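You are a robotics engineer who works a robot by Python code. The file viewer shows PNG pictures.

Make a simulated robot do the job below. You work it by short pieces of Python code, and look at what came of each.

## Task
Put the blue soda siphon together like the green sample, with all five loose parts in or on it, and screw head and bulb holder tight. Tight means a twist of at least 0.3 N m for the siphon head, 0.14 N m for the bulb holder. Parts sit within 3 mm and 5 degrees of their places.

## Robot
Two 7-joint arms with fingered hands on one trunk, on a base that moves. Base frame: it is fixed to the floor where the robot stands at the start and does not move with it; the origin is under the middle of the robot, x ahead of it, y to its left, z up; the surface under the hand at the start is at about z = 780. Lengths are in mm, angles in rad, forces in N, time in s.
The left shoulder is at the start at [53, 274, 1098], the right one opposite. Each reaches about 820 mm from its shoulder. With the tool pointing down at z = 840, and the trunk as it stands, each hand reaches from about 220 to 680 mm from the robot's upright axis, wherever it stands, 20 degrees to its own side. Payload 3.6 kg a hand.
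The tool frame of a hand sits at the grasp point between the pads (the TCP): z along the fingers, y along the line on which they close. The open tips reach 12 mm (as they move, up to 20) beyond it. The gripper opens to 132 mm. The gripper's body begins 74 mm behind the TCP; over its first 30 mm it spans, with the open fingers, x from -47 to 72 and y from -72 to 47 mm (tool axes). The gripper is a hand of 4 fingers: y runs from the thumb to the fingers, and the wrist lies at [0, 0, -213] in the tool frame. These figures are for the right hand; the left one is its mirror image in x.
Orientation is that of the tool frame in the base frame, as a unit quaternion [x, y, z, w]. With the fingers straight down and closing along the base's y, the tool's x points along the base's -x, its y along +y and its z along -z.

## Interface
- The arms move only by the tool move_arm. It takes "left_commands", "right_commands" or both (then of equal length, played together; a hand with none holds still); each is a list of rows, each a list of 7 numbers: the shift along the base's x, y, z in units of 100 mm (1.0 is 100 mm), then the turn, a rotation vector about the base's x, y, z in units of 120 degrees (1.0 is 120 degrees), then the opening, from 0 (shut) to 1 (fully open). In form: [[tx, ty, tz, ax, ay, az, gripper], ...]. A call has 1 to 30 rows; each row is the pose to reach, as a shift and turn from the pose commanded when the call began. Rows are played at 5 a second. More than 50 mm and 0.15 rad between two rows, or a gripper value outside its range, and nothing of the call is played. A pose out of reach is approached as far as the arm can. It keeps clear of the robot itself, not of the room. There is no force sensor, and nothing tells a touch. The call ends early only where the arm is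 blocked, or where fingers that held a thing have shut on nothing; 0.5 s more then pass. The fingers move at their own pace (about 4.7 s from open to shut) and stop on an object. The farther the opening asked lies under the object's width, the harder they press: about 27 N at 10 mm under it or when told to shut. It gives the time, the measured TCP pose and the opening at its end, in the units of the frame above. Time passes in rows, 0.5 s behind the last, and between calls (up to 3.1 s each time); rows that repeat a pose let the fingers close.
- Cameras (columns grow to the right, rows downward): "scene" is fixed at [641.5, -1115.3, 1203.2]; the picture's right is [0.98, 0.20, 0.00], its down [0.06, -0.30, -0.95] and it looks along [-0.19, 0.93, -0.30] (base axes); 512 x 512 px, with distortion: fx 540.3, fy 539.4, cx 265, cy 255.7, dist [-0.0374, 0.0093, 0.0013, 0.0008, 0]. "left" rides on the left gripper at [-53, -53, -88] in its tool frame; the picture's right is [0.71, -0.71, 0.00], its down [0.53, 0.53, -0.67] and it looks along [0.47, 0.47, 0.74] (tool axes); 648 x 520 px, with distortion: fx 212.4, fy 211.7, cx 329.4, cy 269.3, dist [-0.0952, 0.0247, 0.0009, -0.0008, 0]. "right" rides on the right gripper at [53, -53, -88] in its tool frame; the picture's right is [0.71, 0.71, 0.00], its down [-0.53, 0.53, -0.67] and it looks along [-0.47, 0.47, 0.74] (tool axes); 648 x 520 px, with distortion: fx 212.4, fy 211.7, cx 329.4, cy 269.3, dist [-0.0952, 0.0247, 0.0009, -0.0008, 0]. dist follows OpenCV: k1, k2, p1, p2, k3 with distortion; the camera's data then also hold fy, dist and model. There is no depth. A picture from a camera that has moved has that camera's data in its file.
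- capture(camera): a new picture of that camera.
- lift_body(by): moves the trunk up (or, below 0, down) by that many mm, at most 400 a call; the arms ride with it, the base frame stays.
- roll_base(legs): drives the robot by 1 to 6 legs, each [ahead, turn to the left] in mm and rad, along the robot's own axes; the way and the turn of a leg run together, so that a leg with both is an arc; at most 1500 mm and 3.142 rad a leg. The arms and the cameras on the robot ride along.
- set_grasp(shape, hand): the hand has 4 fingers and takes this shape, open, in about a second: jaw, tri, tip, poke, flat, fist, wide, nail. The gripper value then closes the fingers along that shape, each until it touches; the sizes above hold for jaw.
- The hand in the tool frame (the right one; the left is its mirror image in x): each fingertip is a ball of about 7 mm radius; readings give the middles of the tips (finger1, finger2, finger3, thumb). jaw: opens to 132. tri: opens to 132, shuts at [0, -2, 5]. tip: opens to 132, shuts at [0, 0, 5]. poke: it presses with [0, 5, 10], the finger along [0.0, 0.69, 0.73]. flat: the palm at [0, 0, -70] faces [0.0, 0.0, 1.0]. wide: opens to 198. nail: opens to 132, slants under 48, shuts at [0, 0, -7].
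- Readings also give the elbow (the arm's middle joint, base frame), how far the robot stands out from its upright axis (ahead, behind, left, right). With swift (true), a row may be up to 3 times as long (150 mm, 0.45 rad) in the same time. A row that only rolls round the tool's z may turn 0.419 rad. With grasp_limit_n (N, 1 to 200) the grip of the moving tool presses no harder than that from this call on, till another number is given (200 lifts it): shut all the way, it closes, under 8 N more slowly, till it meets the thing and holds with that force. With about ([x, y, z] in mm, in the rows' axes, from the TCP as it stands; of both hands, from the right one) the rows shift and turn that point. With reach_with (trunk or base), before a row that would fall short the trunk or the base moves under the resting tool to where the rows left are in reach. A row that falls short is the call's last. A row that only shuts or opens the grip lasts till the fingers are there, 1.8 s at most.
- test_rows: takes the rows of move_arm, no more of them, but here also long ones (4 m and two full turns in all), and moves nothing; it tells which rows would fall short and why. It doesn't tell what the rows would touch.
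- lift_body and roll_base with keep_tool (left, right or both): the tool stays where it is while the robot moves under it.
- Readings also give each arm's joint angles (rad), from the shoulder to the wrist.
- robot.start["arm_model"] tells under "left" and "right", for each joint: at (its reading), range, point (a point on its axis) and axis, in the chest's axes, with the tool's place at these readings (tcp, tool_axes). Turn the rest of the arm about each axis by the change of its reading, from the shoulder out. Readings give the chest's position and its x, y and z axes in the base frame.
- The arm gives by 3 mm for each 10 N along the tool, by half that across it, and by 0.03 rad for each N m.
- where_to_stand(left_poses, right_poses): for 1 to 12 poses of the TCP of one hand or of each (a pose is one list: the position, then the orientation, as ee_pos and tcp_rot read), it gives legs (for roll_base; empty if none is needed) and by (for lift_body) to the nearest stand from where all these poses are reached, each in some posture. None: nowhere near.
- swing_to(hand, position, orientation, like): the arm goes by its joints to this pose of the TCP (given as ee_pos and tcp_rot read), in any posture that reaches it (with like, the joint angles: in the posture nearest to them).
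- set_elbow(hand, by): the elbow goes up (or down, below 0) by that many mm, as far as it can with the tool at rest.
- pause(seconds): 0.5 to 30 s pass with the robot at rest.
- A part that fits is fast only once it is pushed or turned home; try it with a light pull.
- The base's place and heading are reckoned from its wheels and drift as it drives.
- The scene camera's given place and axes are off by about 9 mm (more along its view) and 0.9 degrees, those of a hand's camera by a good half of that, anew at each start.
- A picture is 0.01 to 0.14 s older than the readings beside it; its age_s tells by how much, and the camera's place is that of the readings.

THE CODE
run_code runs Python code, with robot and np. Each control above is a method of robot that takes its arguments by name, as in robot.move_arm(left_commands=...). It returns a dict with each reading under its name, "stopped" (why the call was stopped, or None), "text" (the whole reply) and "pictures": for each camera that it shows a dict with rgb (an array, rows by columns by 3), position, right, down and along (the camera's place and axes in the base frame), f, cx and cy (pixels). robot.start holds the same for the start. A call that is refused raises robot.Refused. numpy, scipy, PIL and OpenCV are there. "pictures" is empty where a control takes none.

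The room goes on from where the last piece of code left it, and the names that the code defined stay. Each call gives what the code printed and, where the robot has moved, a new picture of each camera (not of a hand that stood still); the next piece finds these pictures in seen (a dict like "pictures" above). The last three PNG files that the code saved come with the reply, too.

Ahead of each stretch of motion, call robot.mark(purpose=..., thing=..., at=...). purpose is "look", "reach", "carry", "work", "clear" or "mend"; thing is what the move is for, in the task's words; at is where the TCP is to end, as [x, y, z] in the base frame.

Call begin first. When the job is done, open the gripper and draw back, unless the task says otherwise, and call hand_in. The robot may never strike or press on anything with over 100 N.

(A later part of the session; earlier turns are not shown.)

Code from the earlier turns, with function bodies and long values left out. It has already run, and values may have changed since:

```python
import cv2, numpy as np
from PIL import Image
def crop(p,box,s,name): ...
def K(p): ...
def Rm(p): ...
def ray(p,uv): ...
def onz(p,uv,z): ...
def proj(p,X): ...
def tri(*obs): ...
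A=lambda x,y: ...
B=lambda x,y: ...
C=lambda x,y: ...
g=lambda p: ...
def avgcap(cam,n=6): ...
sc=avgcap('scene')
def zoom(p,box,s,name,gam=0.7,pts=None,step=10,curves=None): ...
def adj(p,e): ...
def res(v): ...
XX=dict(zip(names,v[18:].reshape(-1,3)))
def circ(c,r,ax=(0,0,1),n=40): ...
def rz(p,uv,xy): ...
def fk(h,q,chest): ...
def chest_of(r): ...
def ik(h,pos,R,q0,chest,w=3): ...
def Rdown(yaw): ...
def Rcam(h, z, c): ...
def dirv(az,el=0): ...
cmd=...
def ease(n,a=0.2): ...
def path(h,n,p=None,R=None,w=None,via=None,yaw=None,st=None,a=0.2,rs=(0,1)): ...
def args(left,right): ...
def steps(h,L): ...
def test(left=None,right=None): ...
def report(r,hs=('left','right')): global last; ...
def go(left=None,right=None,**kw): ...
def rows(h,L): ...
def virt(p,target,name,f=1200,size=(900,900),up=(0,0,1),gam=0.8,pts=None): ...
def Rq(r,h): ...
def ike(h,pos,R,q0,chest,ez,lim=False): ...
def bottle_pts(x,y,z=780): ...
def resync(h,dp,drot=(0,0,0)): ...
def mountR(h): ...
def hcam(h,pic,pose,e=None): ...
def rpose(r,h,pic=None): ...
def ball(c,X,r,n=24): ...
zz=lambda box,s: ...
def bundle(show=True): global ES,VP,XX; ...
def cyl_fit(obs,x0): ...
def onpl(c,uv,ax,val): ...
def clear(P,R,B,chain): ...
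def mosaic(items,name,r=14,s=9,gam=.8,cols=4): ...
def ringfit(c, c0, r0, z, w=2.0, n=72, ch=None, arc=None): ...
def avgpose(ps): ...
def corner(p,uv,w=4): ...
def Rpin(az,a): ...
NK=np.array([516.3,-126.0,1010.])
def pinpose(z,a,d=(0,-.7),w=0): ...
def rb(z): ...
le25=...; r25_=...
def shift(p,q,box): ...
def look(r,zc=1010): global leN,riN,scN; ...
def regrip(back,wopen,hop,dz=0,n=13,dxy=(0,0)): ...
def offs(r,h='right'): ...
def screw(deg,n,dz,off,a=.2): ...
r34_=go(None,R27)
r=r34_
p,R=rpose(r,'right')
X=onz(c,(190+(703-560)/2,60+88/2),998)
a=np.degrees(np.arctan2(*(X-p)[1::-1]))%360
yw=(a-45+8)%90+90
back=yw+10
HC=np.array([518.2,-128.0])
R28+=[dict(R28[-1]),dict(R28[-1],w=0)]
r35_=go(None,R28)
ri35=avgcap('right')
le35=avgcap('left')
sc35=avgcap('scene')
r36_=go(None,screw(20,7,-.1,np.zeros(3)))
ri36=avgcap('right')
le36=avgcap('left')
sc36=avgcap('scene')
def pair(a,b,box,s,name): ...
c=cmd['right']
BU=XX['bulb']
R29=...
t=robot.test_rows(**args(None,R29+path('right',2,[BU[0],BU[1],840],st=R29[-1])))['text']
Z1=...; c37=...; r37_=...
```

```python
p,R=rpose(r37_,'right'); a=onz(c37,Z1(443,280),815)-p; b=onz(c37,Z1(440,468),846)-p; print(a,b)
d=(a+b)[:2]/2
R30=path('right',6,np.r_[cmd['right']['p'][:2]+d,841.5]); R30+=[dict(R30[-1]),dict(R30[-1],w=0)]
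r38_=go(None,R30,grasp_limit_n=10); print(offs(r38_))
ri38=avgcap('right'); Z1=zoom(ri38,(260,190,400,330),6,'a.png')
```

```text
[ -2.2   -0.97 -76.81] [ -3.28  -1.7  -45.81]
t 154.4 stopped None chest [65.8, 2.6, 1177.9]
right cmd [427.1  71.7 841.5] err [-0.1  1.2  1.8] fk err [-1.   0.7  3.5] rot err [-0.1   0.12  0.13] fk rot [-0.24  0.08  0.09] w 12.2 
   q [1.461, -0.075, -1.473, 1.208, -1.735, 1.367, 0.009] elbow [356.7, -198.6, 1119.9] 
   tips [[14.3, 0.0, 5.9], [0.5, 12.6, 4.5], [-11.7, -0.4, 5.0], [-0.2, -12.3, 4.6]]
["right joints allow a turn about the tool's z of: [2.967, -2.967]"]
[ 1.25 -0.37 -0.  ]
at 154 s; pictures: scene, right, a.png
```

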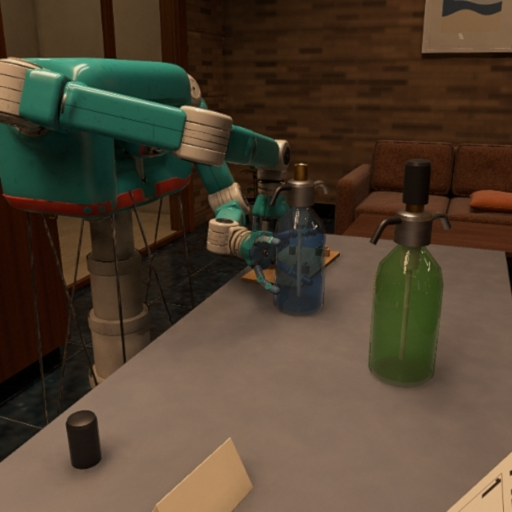

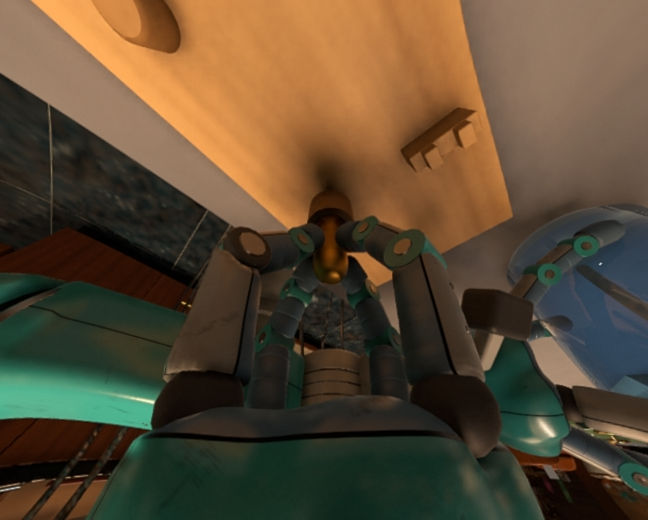

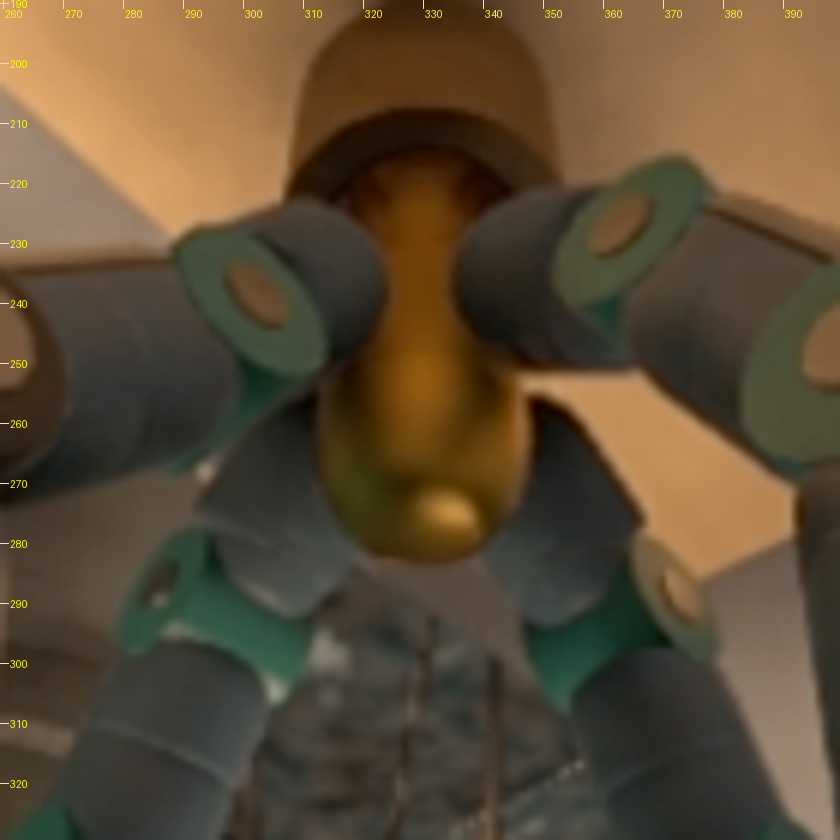

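```python
c=cmd['right']
R31=path('right',20,[517,-127.8,1131],via=[c['p']+[0,0,50],[436,50,1050],[480,-45,1140]],a=.25)
robot.mark(purpose='carry',thing='gas bulb',at=[517,-127.8,1092])
r39_=go(None,R31)
ri39=avgcap('right'); sc39=avgcap('scene',8); p39,R39=rpose(r39_,'right'); c39=hcam('right',ri39,(p39,R39))
Z1=zoom(ri39,(285,165,375,295),7,'a.png',pts=proj(c39,[p39+[0,0,-z] for z in range(-10,80,10)]))
V3=virt(adj(sc39,ES),[NK[0],NK[1],1090],'c.png',f=7000,size=(800,800),gam=.6,pts=[NK+[0,0,z] for z in range(-60,160,10)])
```

```text
t 158.9 stopped None chest [66.6, 2.3, 1176.3]
right cmd [ 517.  -127.8 1131. ] err [ 0.4  0.5 -0.3] fk err [-1.  -0.3  1. ] rot err [-0.09  0.24  0.13] fk rot [-0.21  0.18  0.05] w 12.4 
   q [1.794, 0.567, -1.192, 1.365, -1.332, 1.756, -0.358] elbow [348.5, -354.7, 1288.1] 
   tips [[14.3, 0.0, 5.9], [0.4, 14.3, 5.0], [-11.7, -0.4, 5.0], [-0.2, -12.3, 4.6]]
["right joints allow a turn about the tool's z of: [3.491, -2.618]"]
at 159 s; pictures: scene, right, a.png, c.png
```

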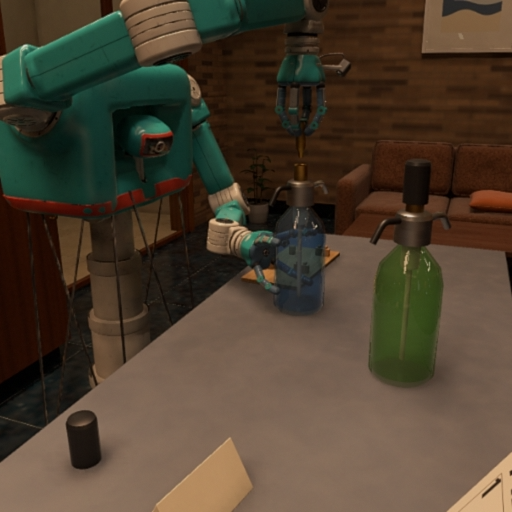

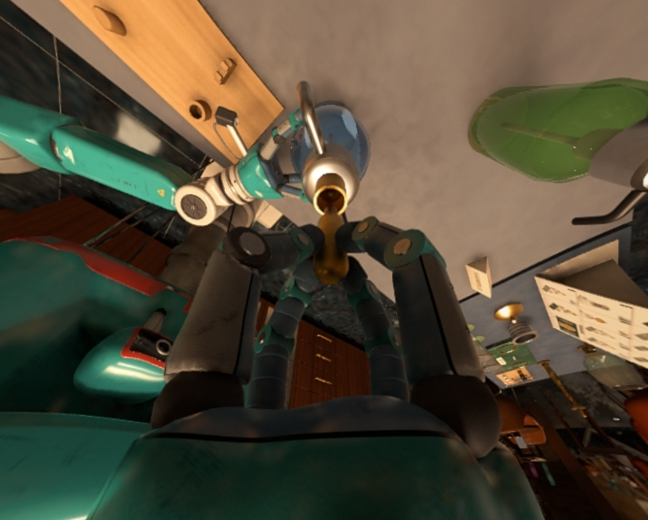

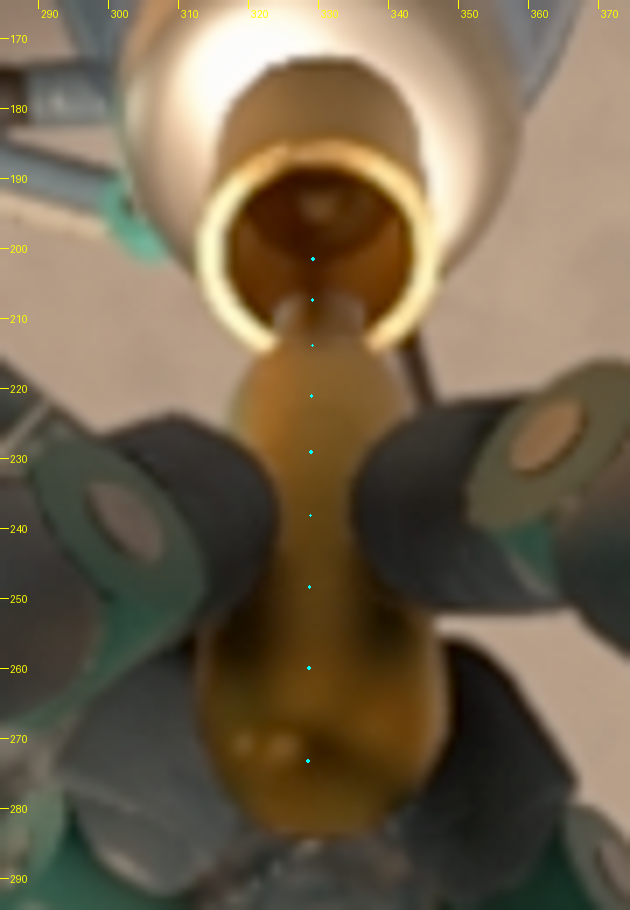

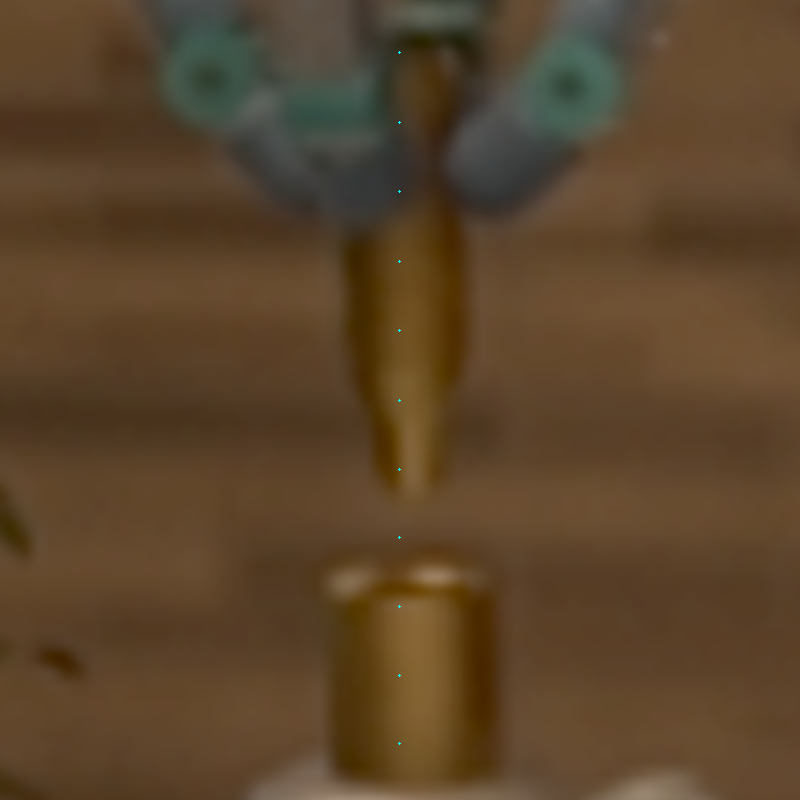

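```python
R32=path('right',9,[517.8,-127.3,1092.5],via=[[517.8,-127.3,1122]],a=.4)
r40_=go(None,R32)
ri40=avgcap('right'); sc40=avgcap('scene',8)
Z1=zoom(ri40,(285,165,375,295),7,'a.png',pts=proj(c39,[p39+[0,0,-z] for z in range(-10,80,10)]))
V3=virt(adj(sc40,ES),[NK[0],NK[1],1090],'c.png',f=7000,size=(800,800),gam=.6,pts=[NK+[0,0,z] for z in range(-60,160,10)])
```

```text
t 161.2 stopped None chest [66.6, 2.2, 1176.4]
right cmd [ 517.8 -127.3 1092.5] err [0.1 1.3 0.8] fk err [-0.1  0.5  1.9] rot err [-0.09  0.24  0.02] fk rot [-0.18  0.22 -0.01] w 12.4 
   q [1.735, 0.56, -1.222, 1.408, -1.375, 1.696, -0.34] elbow [352.2, -358.8, 1266.7] 
   tips [[14.8, 0.1, 5.0], [0.4, 14.3, 5.0], [-11.7, -0.4, 5.0], [-0.2, -12.3, 4.6]]
["right joints allow a turn about the tool's z of: [4.014, -2.618]"]
at 161 s; pictures: scene, right, a.png, c.png
```

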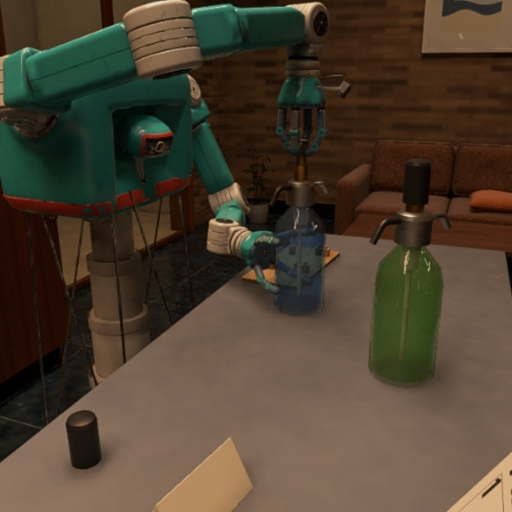

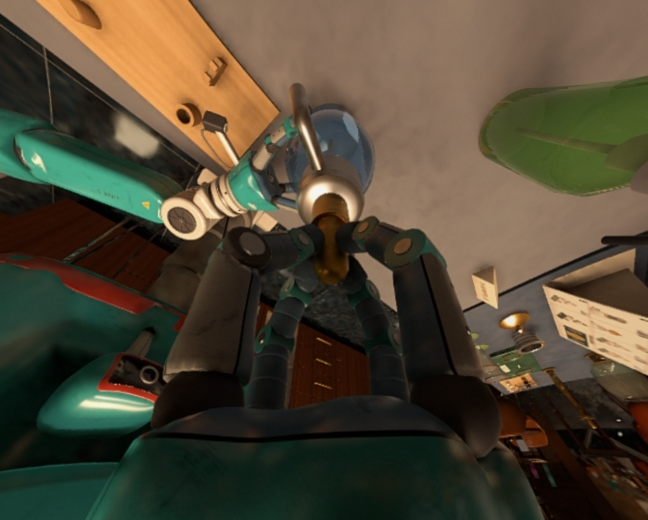

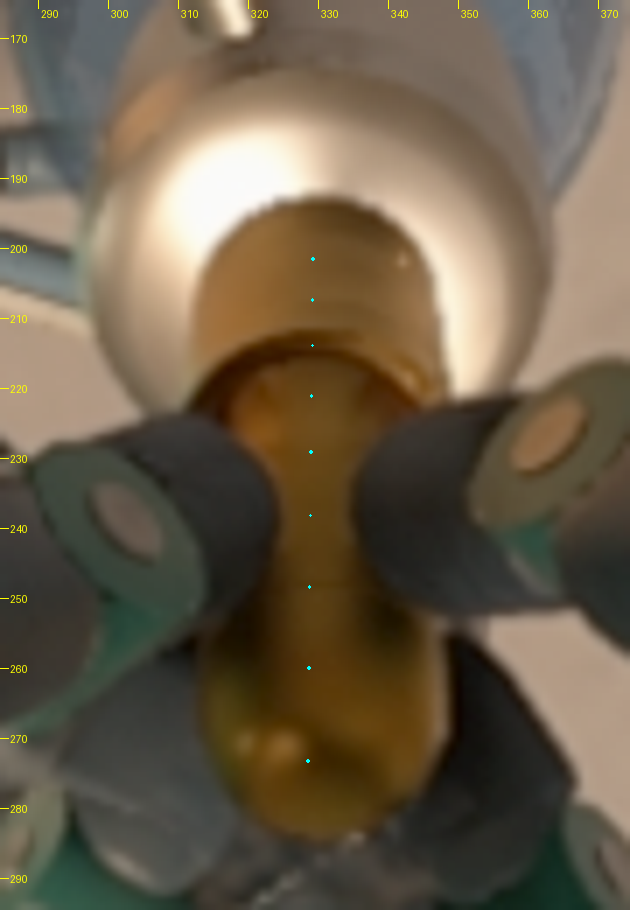

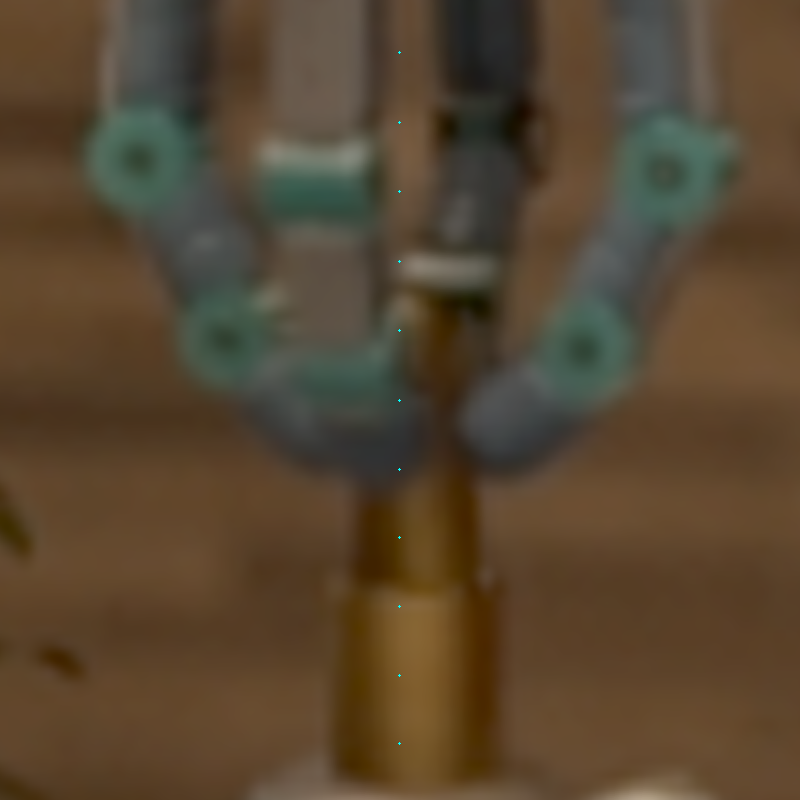

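```python
ZD=zz((55,400),10); s_=adj(sc,ES); f=onz(s_,ZD(275,690),781); u=(f-s_['position'])[:2]; u/=np.linalg.norm(u); HO=f[:2]+17.3*u; print(HO,rz(s_,ZD(264,182),HO))
print(tri((s_,ZD(285,395)),(hcam('left',seen.get('left',le25) if False else le25,rpose(r25_,'left')),(309,371))))
c=cmd['right']
R33=[dict(c,w=36)]; R33+=path('right',22,[HO[0],HO[1],880],Rdown(205),w=56,via=[[517,-130,1128],[465,-300,1120],[350,-595,980]],st=R33[-1],rs=(.1,.9))
t=robot.test_rows(**args(None,R33+path('right',2,[HO[0],HO[1],820],st=R33[-1])))['text']; print(t,steps('right',R33))
if t.startswith('every') and steps('right',R33)[0]<49:
    robot.mark(purpose='reach',thing='bulb holder',at=[HO[0],HO[1],822])
    r41_=go(None,R33)
    ri41=avgcap('right'); sc41=avgcap('scene',8); c41=hcam('right',ri41,rpose(r41_,'right'))
    Z1=zoom(ri41,(275,160,385,270),8,'a.png',pts=proj(c41,np.vstack([circ([HO[0],HO[1],z],17.3) for z in(781,839)])))
    V3=virt(adj(sc41,ES),[NK[0],NK[1],1090],'c.png',f=7000,size=(800,800),gam=.6,pts=[NK+[0,0,z] for z in range(-60,160,10)])
```

```text
[ 328.61 -636.75] (5.9, 837.3)
(array([ 335.91, -638.23,  811.72]), [0.1, 0.1])
every row is in reach
right fingertips at the last pose, as now bent (base frame): [[342.0, -630.0, 816.0], [335.0, -648.0, 816.0], [319.0, -641.0, 816.0], [324.0, -624.0, 816.0]] (np.float64(46.0), 0.042)
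t 167.1 stopped None chest [67.2, 3.0, 1175.8]
right cmd [ 328.6 -636.8  880. ] err [1.5 1.3 0.7] fk err [1.1 1.9 1.9] rot err [ 0.14 -0.09 -0.04] fk rot [ 0.21 -0.03 -0.02] w 54.8 
   q [0.881, 1.681, -1.311, 1.606, -1.389, 1.087, -2.077] elbow [75.0, -591.4, 1225.3] 
   tips [[35.4, -0.1, 6.2], [-0.1, 34.8, 6.1], [-33.9, -0.2, 6.1], [-0.3, -33.9, 4.7]]
["right joints allow a turn about the tool's z of: [5.061, -0.873]"]
at 167 s; pictures: scene, right, a.png, c.png
```

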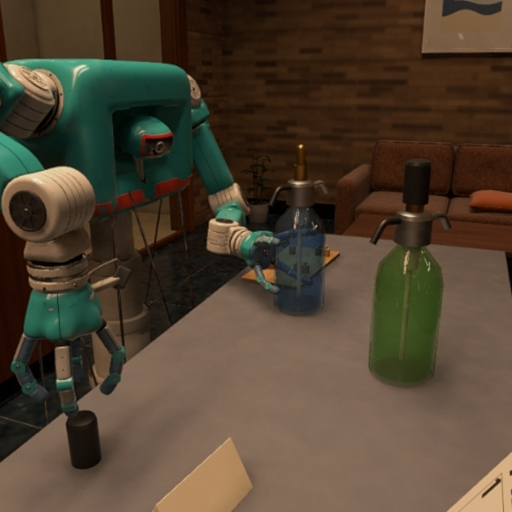

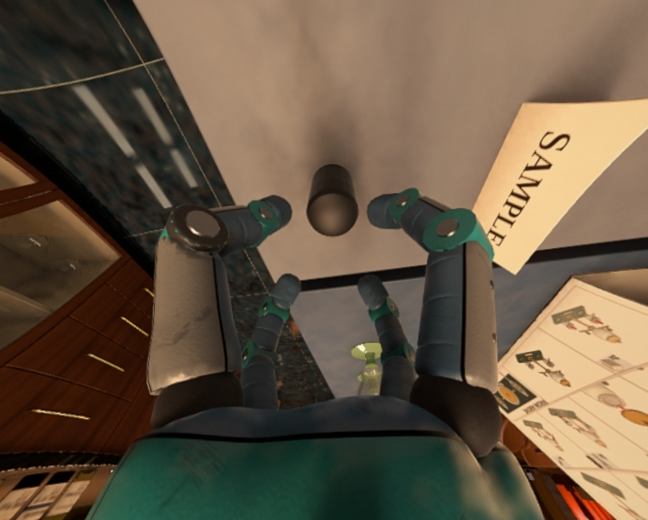

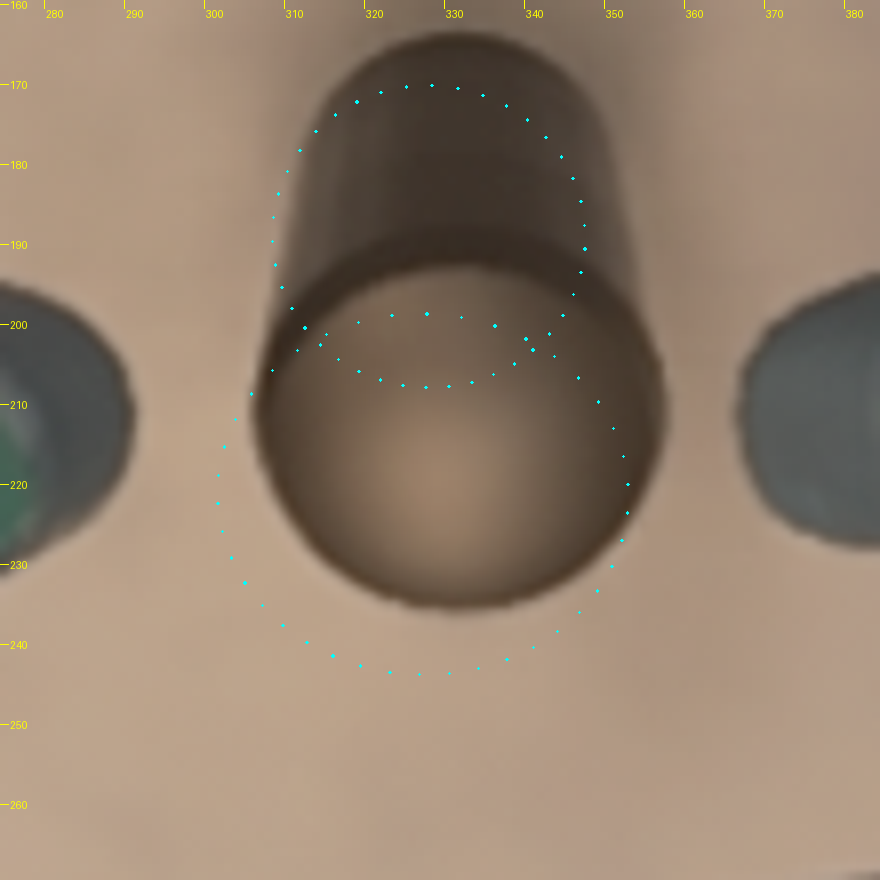

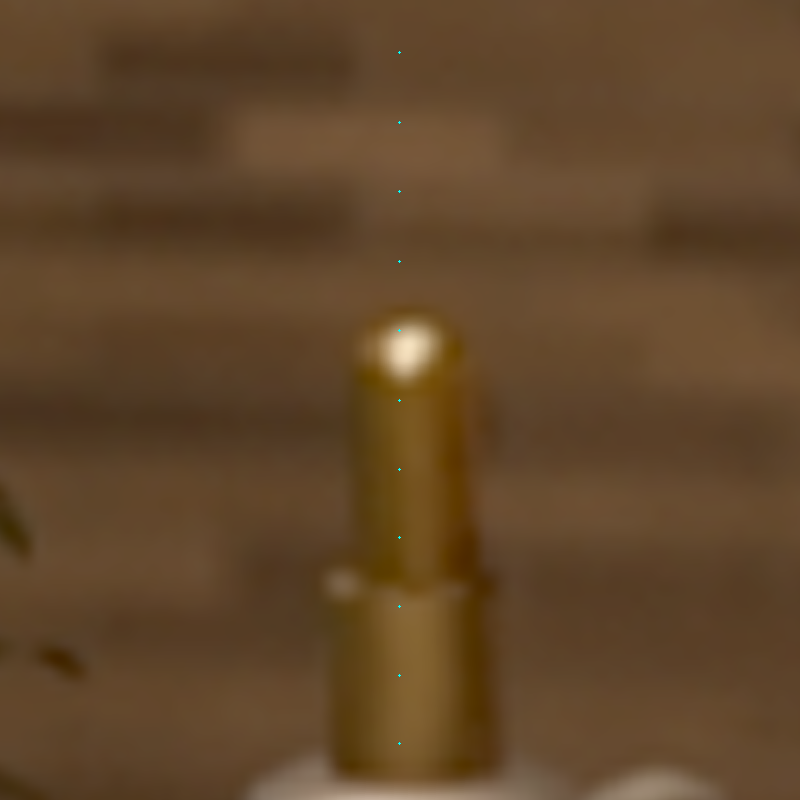

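```python
p,R=rpose(r41_,'right'); a=onz(c41,Z1(461,420),836)-p
v,e=ringfit(c41,(p+a)[:2],17.3,781,w=2.5,arc=(0,140)); v2,e2=ringfit(c41,(p+a)[:2],17.3,836,w=2.5,arc=(160,340)); print(a,v[:2]-p[:2],v[2],v2[:2]-p[:2],v2[2])
d=(a[:2]+v2[:2]-p[:2]+v[:2]-p[:2])/3
R34=path('right',7,np.r_[cmd['right']['p'][:2]+d,820.5],w=50,via=[np.r_[cmd['right']['p'][:2]+d,858]]); R34+=[dict(R34[-1]),dict(R34[-1],w=0)]
r42_=go(None,R34,grasp_limit_n=200); print(offs(r42_))
```

```text
[  3.47   3.59 -44.62] [3.   2.17] 17.528240465379756 [2.58 1.35] 16.66354670465947
t 170.6 stopped None chest [67.3, 2.9, 1175.8]
right cmd [ 331.6 -634.4  820.5] err [0.2 1.7 0.2] fk err [1.2 1.4 3.5] rot err [ 0.14 -0.09 -0.04] fk rot [ 0.14 -0.12 -0.1 ] w 29.3 
   q [0.808, 1.573, -1.339, 1.529, -1.438, 0.984, -2.066] elbow [94.2, -590.7, 1190.8] 
   tips [[20.2, -0.8, 4.7], [0.0, 20.0, 4.7], [-21.0, -0.1, 4.5], [-0.9, -21.5, 5.9]]
["right joints allow a turn about the tool's z of: [5.061, -0.873]"]
[-0.68  0.51  0.  ]
at 171 s; pictures: scene, right
```

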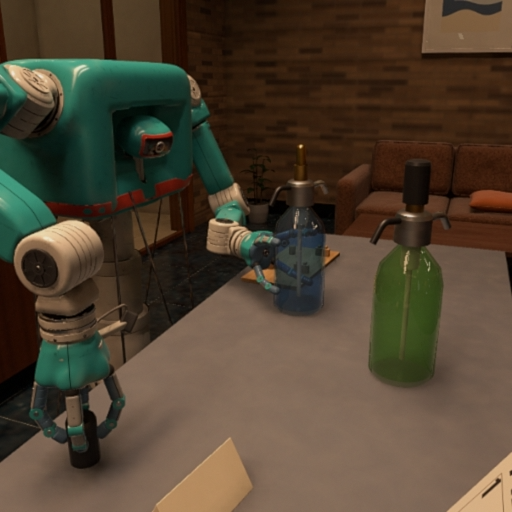

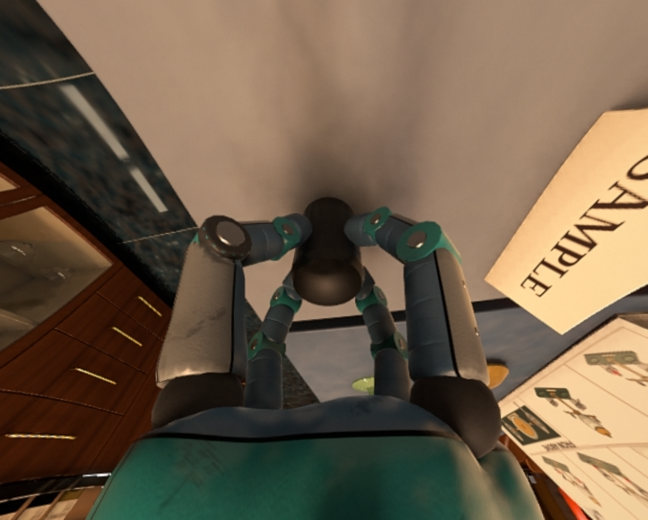

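```python
c=cmd['right']; Rh=Rdown(308); o_t=c['R'].T@offs(r42_); o_w=Rh@o_t; HC=np.array([518.6,-127.6])
R35=path('right',24,np.r_[HC-o_w[:2],1157],Rh,via=[c['p']+[0,0,45],[352,-585,990],[450,-300,1160]],rs=(.1,.92))
t=robot.test_rows(**args(None,R35+path('right',2,np.r_[HC,1090],st=R35[-1])))['text']; print(t,steps('right',R35))
if t.startswith('every') and steps('right',R35)[0]<49:
    robot.mark(purpose='carry',thing='bulb holder',at=[518.6,-127.6,1098])
    r43_=go(None,R35)
    ri43=avgcap('right'); sc43=avgcap('scene',8); p43,R43=rpose(r43_,'right'); c43=hcam('right',ri43,(p43,R43))
    Z1=zoom(ri43,(280,140,380,310),6,'a.png',pts=proj(c43,[p43+[0,0,-z] for z in range(-20,130,10)]),gam=.55)
    V3=virt(adj(sc43,ES),[NK[0],NK[1],1110],'c.png',f=7000,size=(800,1000),gam=.55,pts=[NK+[0,0,z] for z in range(-60,190,10)])
```

```text
every row is in reach
right fingertips at the last pose, as now bent (base frame): [[507.0, -111.0, 1086.0], [535.0, -114.0, 1086.0], [532.0, -143.0, 1086.0], [502.0, -140.0, 1086.0]] (np.float64(39.3), 0.11)
t 175.9 stopped None chest [67.4, 2.9, 1175.8]
right cmd [ 518.9 -126.8 1157. ] err [ 1.3  1.1 -0.1] fk err [0.6 2.2 2.3] rot err [ 0.    0.   -0.05] fk rot [ 0.01 -0.04 -0.13] w 29.3 
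   q [1.841, 0.553, -1.171, 1.299, -1.311, 1.799, -2.789] elbow [346.5, -345.5, 1300.3] 
   tips [[20.2, -0.8, 4.7], [0.0, 20.0, 4.7], [-21.0, -0.1, 4.5], [-0.3, -20.3, 5.2]]
["right joints allow a turn about the tool's z of: [6.283, -0.175]"]
at 176 s; pictures: scene, right, a.png, c.png
```

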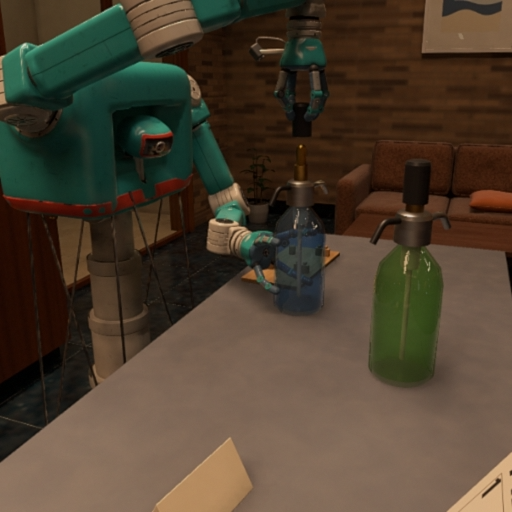

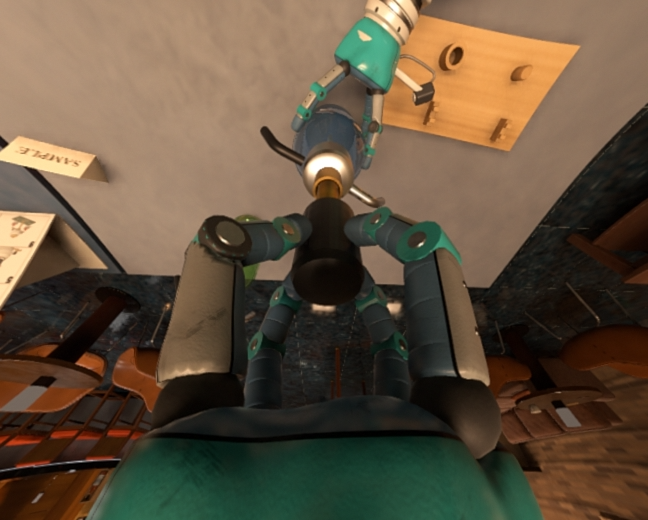

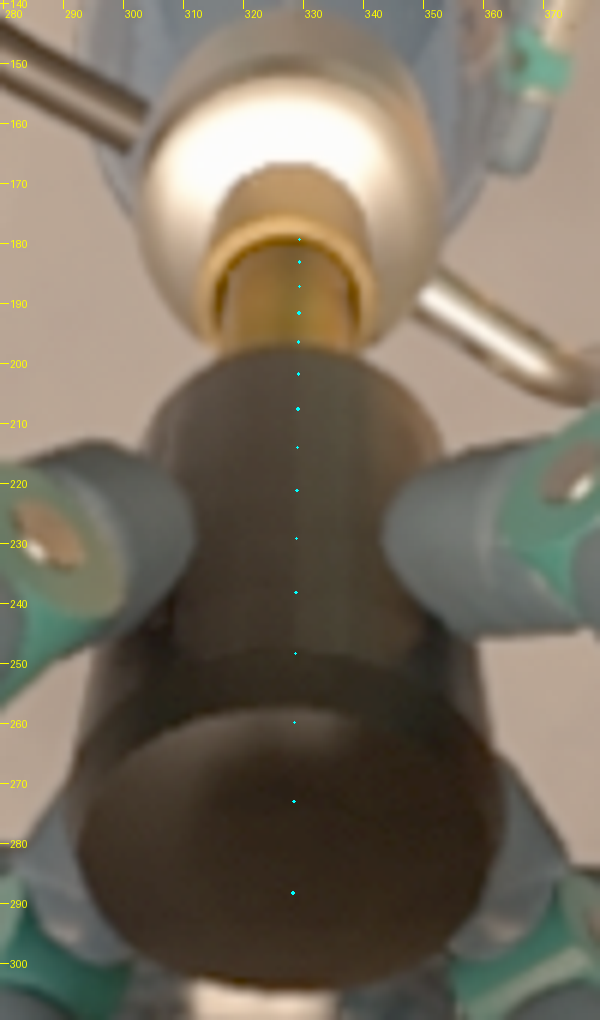

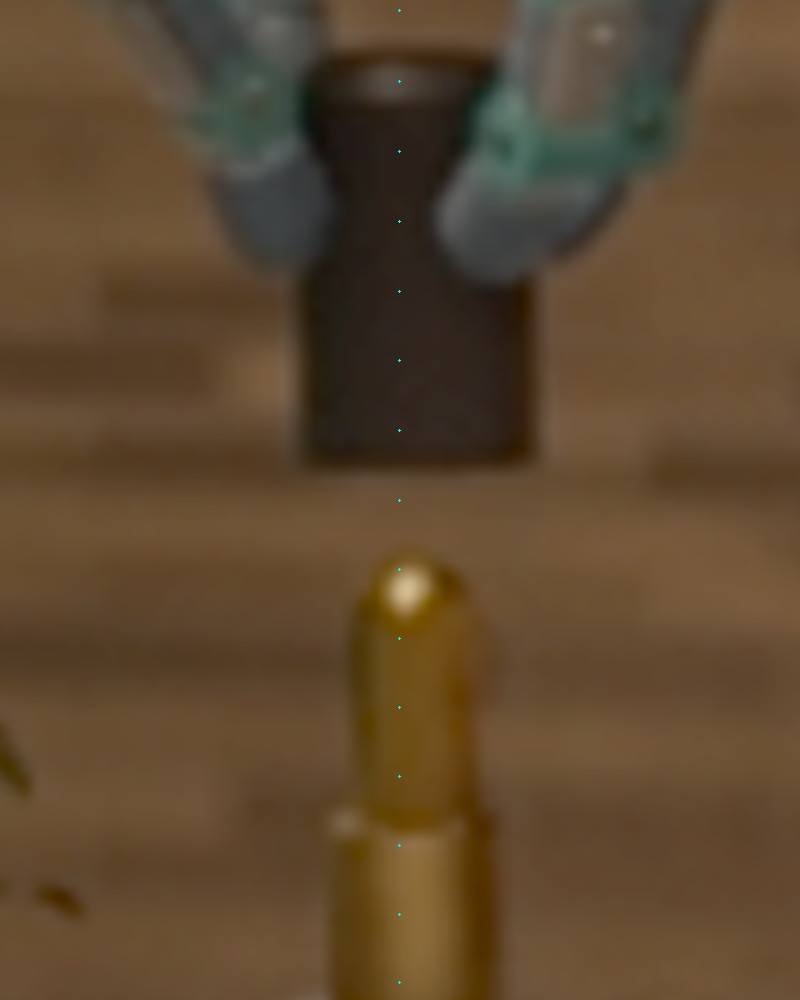

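```python
R36=path('right',12,[518.3,-128.0,1095.5],via=[[518.3,-128.0,1143]],a=.4)
r44_=go(None,R36)
def look2():
    global scN,riN
    scN=avgcap('scene',8); riN=avgcap('right')
    zoom(riN,(280,140,380,310),5,'a.png',gam=.55)
    virt(adj(scN,ES),[NK[0],NK[1],1070],'c.png',f=7000,size=(800,800),gam=.55,pts=[NK+[0,0,z] for z in range(-60,190,10)])
look2(); print(offs(r44_))
```

```text
t 178.8 stopped None chest [67.4, 3.1, 1175.8]
right cmd [ 518.3 -128.  1095.5] err [ 1.6  0.7 -0.4] fk err [1.4 1.7 2.3] rot err [ 0.1  -0.05 -0.05] fk rot [ 0.08 -0.08 -0.03] w 29.5 
   q [1.735, 0.562, -1.21, 1.405, -1.379, 1.702, -2.751] elbow [350.4, -358.8, 1263.5] 
   tips [[20.2, -0.8, 4.7], [-0.4, 20.6, 5.2], [-21.0, -0.1, 4.5], [-0.3, -20.3, 5.2]]
["right joints allow a turn about the tool's z of: [6.283, -0.175]"]
[ 0.36 -0.22  0.  ]
at 179 s; pictures: scene, right, a.png, c.png
```

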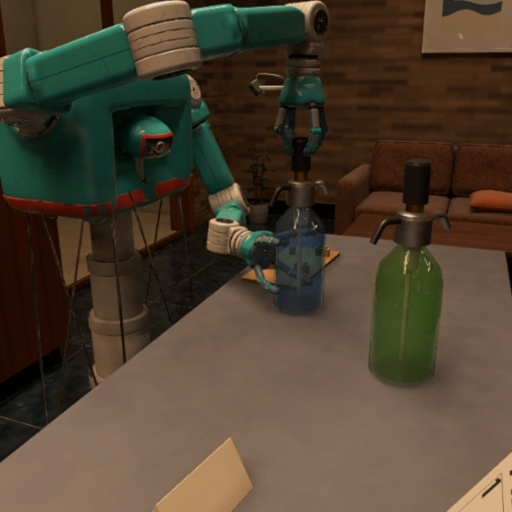

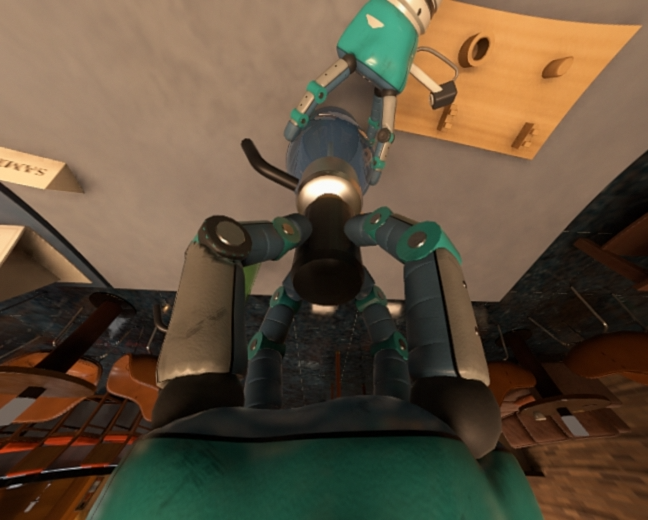

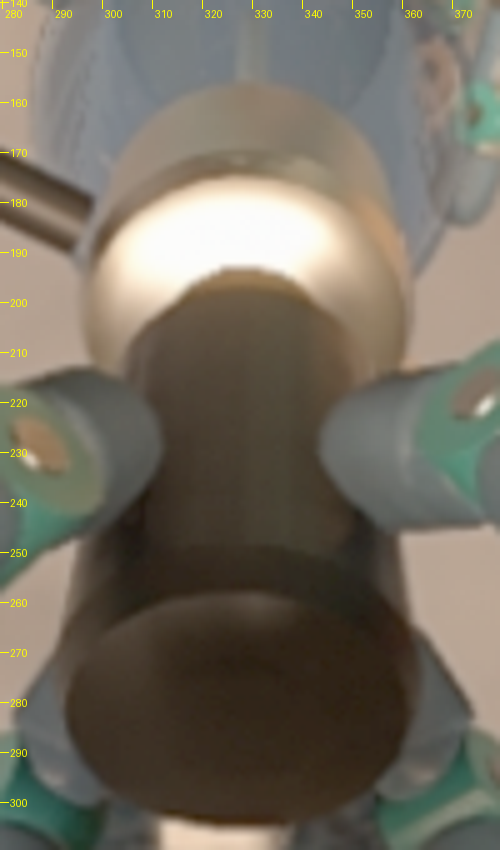

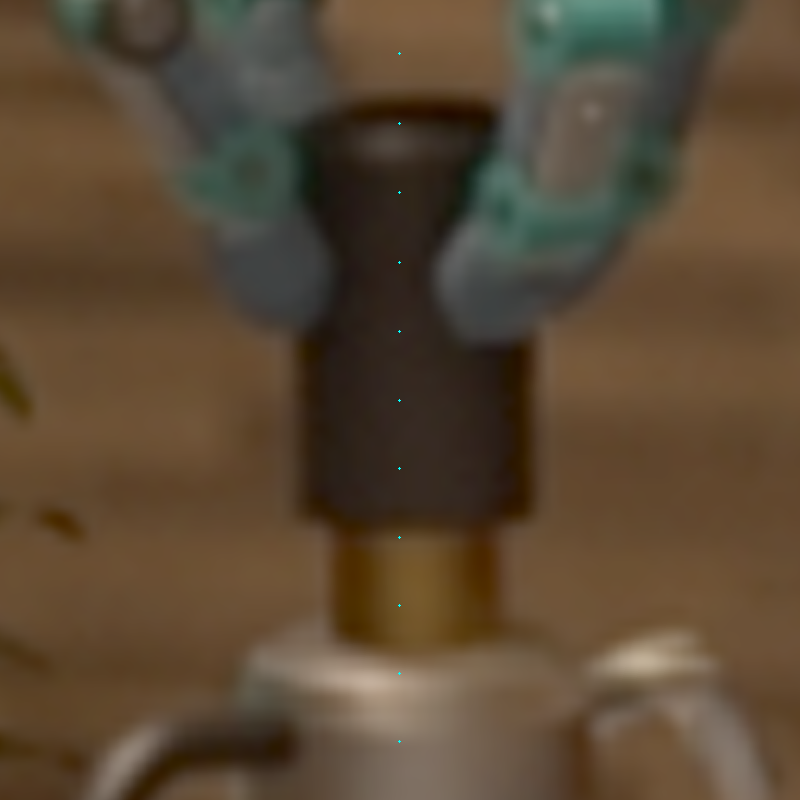

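```python
robot.mark(purpose='work',thing='bulb holder',at=[518.3,-128,1091])
c0=dict(cmd['right']); pre=[dict(c0,p=c0['p']+[0,0,-1.3]),dict(c0,p=c0['p']+[0,0,-2.6])]
cmd['right']=pre[-1]; R37=pre+screw(318,22,-2.0,offs(r44_)); cmd['right']=c0
r45_=go(None,R37); report(r45_,['left']); look2()
```

```text
t 184.1 stopped None chest [64.6, 2.6, 1176.7]
right cmd [ 518.2 -128.3 1090.9] err [0.7 1.7 1.6] fk err [-1.8  1.7  4.4] rot err [ 0.24  0.09 -0.1 ] fk rot [ 0.18 -0.01  0.04] w 30.7 
   q [2.091, 0.59, -1.782, 1.412, -0.944, 1.328, 2.642] elbow [323.2, -332.0, 1357.5] 
   tips [[20.2, -0.8, 4.7], [-0.7, 20.4, 5.6], [-20.9, -0.7, 4.0], [0.7, -20.7, 3.8]]
["right joints allow a turn about the tool's z of: [0.873, -5.76]"]
t 184.1 stopped None chest [64.6, 2.6, 1176.7]
left cmd [ 504.9 -119.3  869.5] err [-0.2 -0.2  3.2] fk err [-2.2 -0.7  5.2] rot err [-1.29  0.63 -0.03] fk rot [-1.27  0.51 -0.03] w 130.2 
   q [0.403, 0.211, -1.119, 1.677, -1.019, -0.799, -0.89] elbow [268.7, 287.1, 895.4] 
   tips [[-77.5, 0.3, 3.5], [0.4, 66.4, 5.4], [70.2, -0.3, 5.2], [-0.4, -74.5, 4.8]]
at 184 s; pictures: scene, right, a.png, c.png
```

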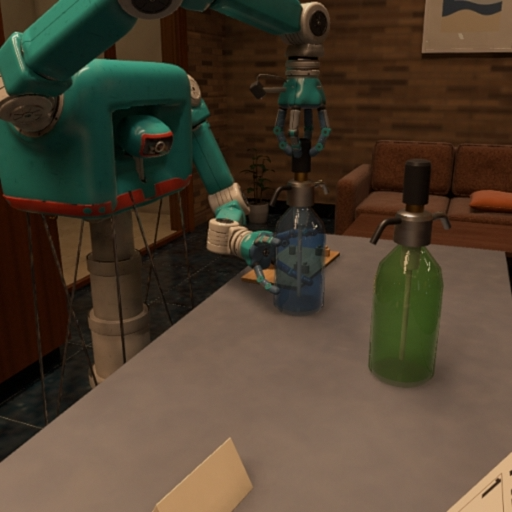

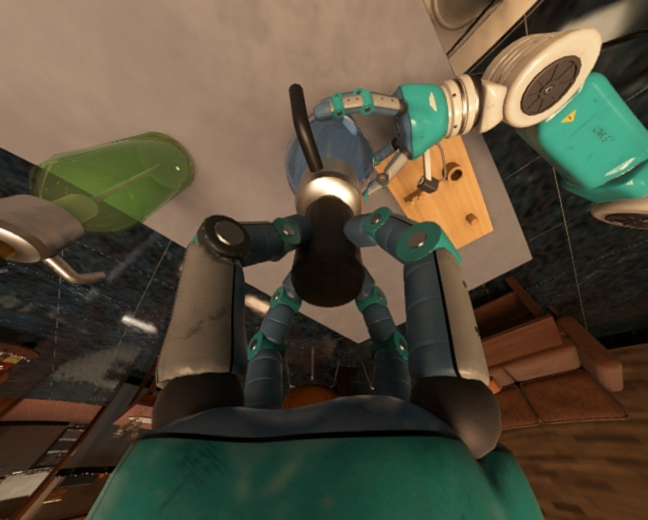

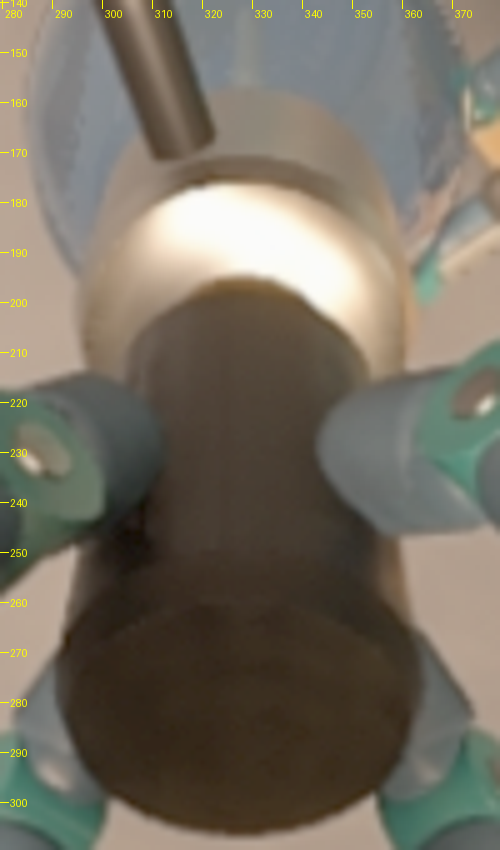

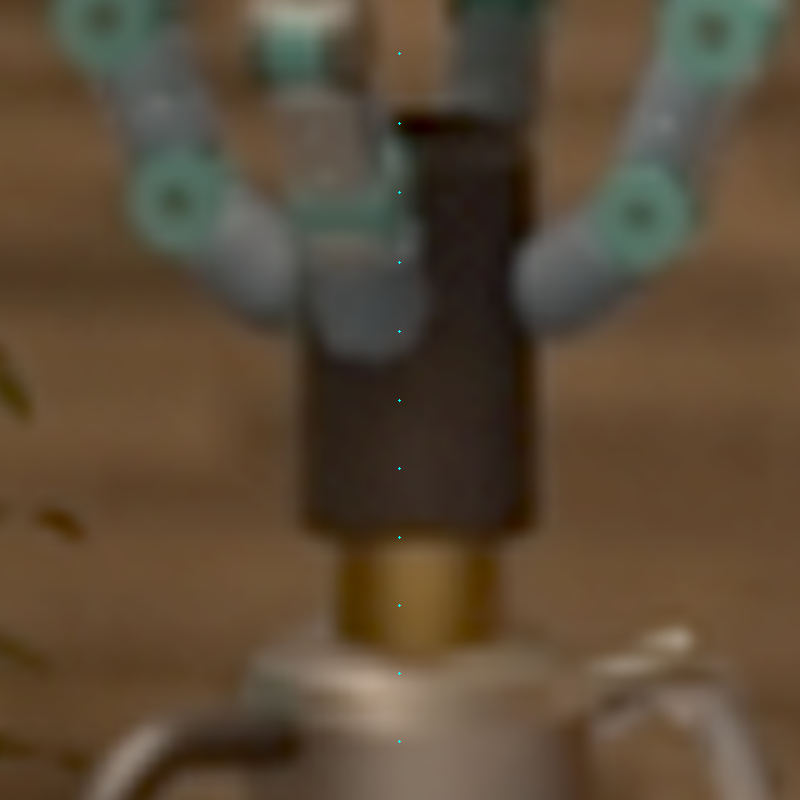

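```python
def hbot(p):
    # height of the holder's lower rim from the scene picture
    s=adj(p,ES); zs=np.arange(1038,1062,.1); u=np.array([518.6,-127.])-s['position'][:2]; u/=np.linalg.norm(u); img=p['rgb'].astype('f')[...,0]; prof=0
    for lat in(-4,-2,0,2,4):
        uv=proj(s,[np.r_[np.array([518.6,-127.])-17.2*u+lat*np.array([u[1],-u[0]]),z] for z in zs]).astype('f'); prof=prof+cv2.remap(img,uv[None,:,0],uv[None,:,1],cv2.INTER_CUBIC)[0]
    lo=prof[-20:].mean(); hi=prof[20:60].mean(); k=np.where(prof>(lo+hi)/2)[0][-1]; return round(float(zs[k]),1)
print(hbot(scN))
r46_=go(None,regrip(316,46,0,dz=1.8,n=17,dxy=(.2,0))); off=offs(r46_)*.85; print(off)
r47_=go(None,screw(316,22,-1.9,off)); report(r47_,['left']); look2(); print(hbot(scN))
```

```text
1052.2
t 190.6 stopped None chest [64.9, 2.3, 1176.4]
right cmd [ 518.4 -128.3 1092.7] err [ 0.5  1.1 -0.5] fk err [-2.3  0.2  2.3] rot err [ 0.2 -0.1 -0. ] fk rot [ 0.33 -0.02  0.07] w 30.5 
   q [1.724, 0.567, -1.206, 1.417, -1.384, 1.698, -2.714] elbow [356.0, -362.4, 1265.5] 
   tips [[21.7, -0.6, 4.7], [0.9, 22.1, 4.5], [-19.1, 0.6, 3.7], [-0.1, -20.4, 5.5]]
["right joints allow a turn about the tool's z of: [6.283, -0.175]"]
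[-0.06  1.32 -0.  ]
t 195.5 stopped None chest [65.1, 2.2, 1176.9]
right cmd [ 519.3 -127.9 1090.8] err [0.1 0.8 0.6] fk err [-1.4  0.5  3. ] rot err [0.02 0.23 0.24] fk rot [-0.03  0.13  0.1 ] w 30.6 
   q [2.084, 0.586, -1.777, 1.405, -0.951, 1.335, 2.641] elbow [323.4, -333.3, 1358.7] 
   tips [[21.7, -0.6, 4.7], [0.8, 22.2, 3.1], [-19.1, 0.6, 3.7], [-0.6, -20.0, 4.5]]
["right joints allow a turn about the tool's z of: [0.873, -5.76]"]
t 195.5 stopped None chest [65.1, 2.2, 1176.9]
left cmd [ 504.9 -119.3  869.5] err [-0.4  0.3  3.2] fk err [-2.5  0.1  4.7] rot err [-1.42  0.48 -0.03] fk rot [-1.3   0.29  0.01] w 131.2 
   q [0.4, 0.213, -1.121, 1.677, -1.03, -0.799, -0.883] elbow [269.8, 287.8, 891.8] 
   tips [[-76.5, -0.1, 1.6], [0.4, 66.4, 5.4], [70.2, -0.3, 5.2], [0.3, -74.1, 4.0]]
1050.5
at 195 s; pictures: scene, a.png, c.png
```

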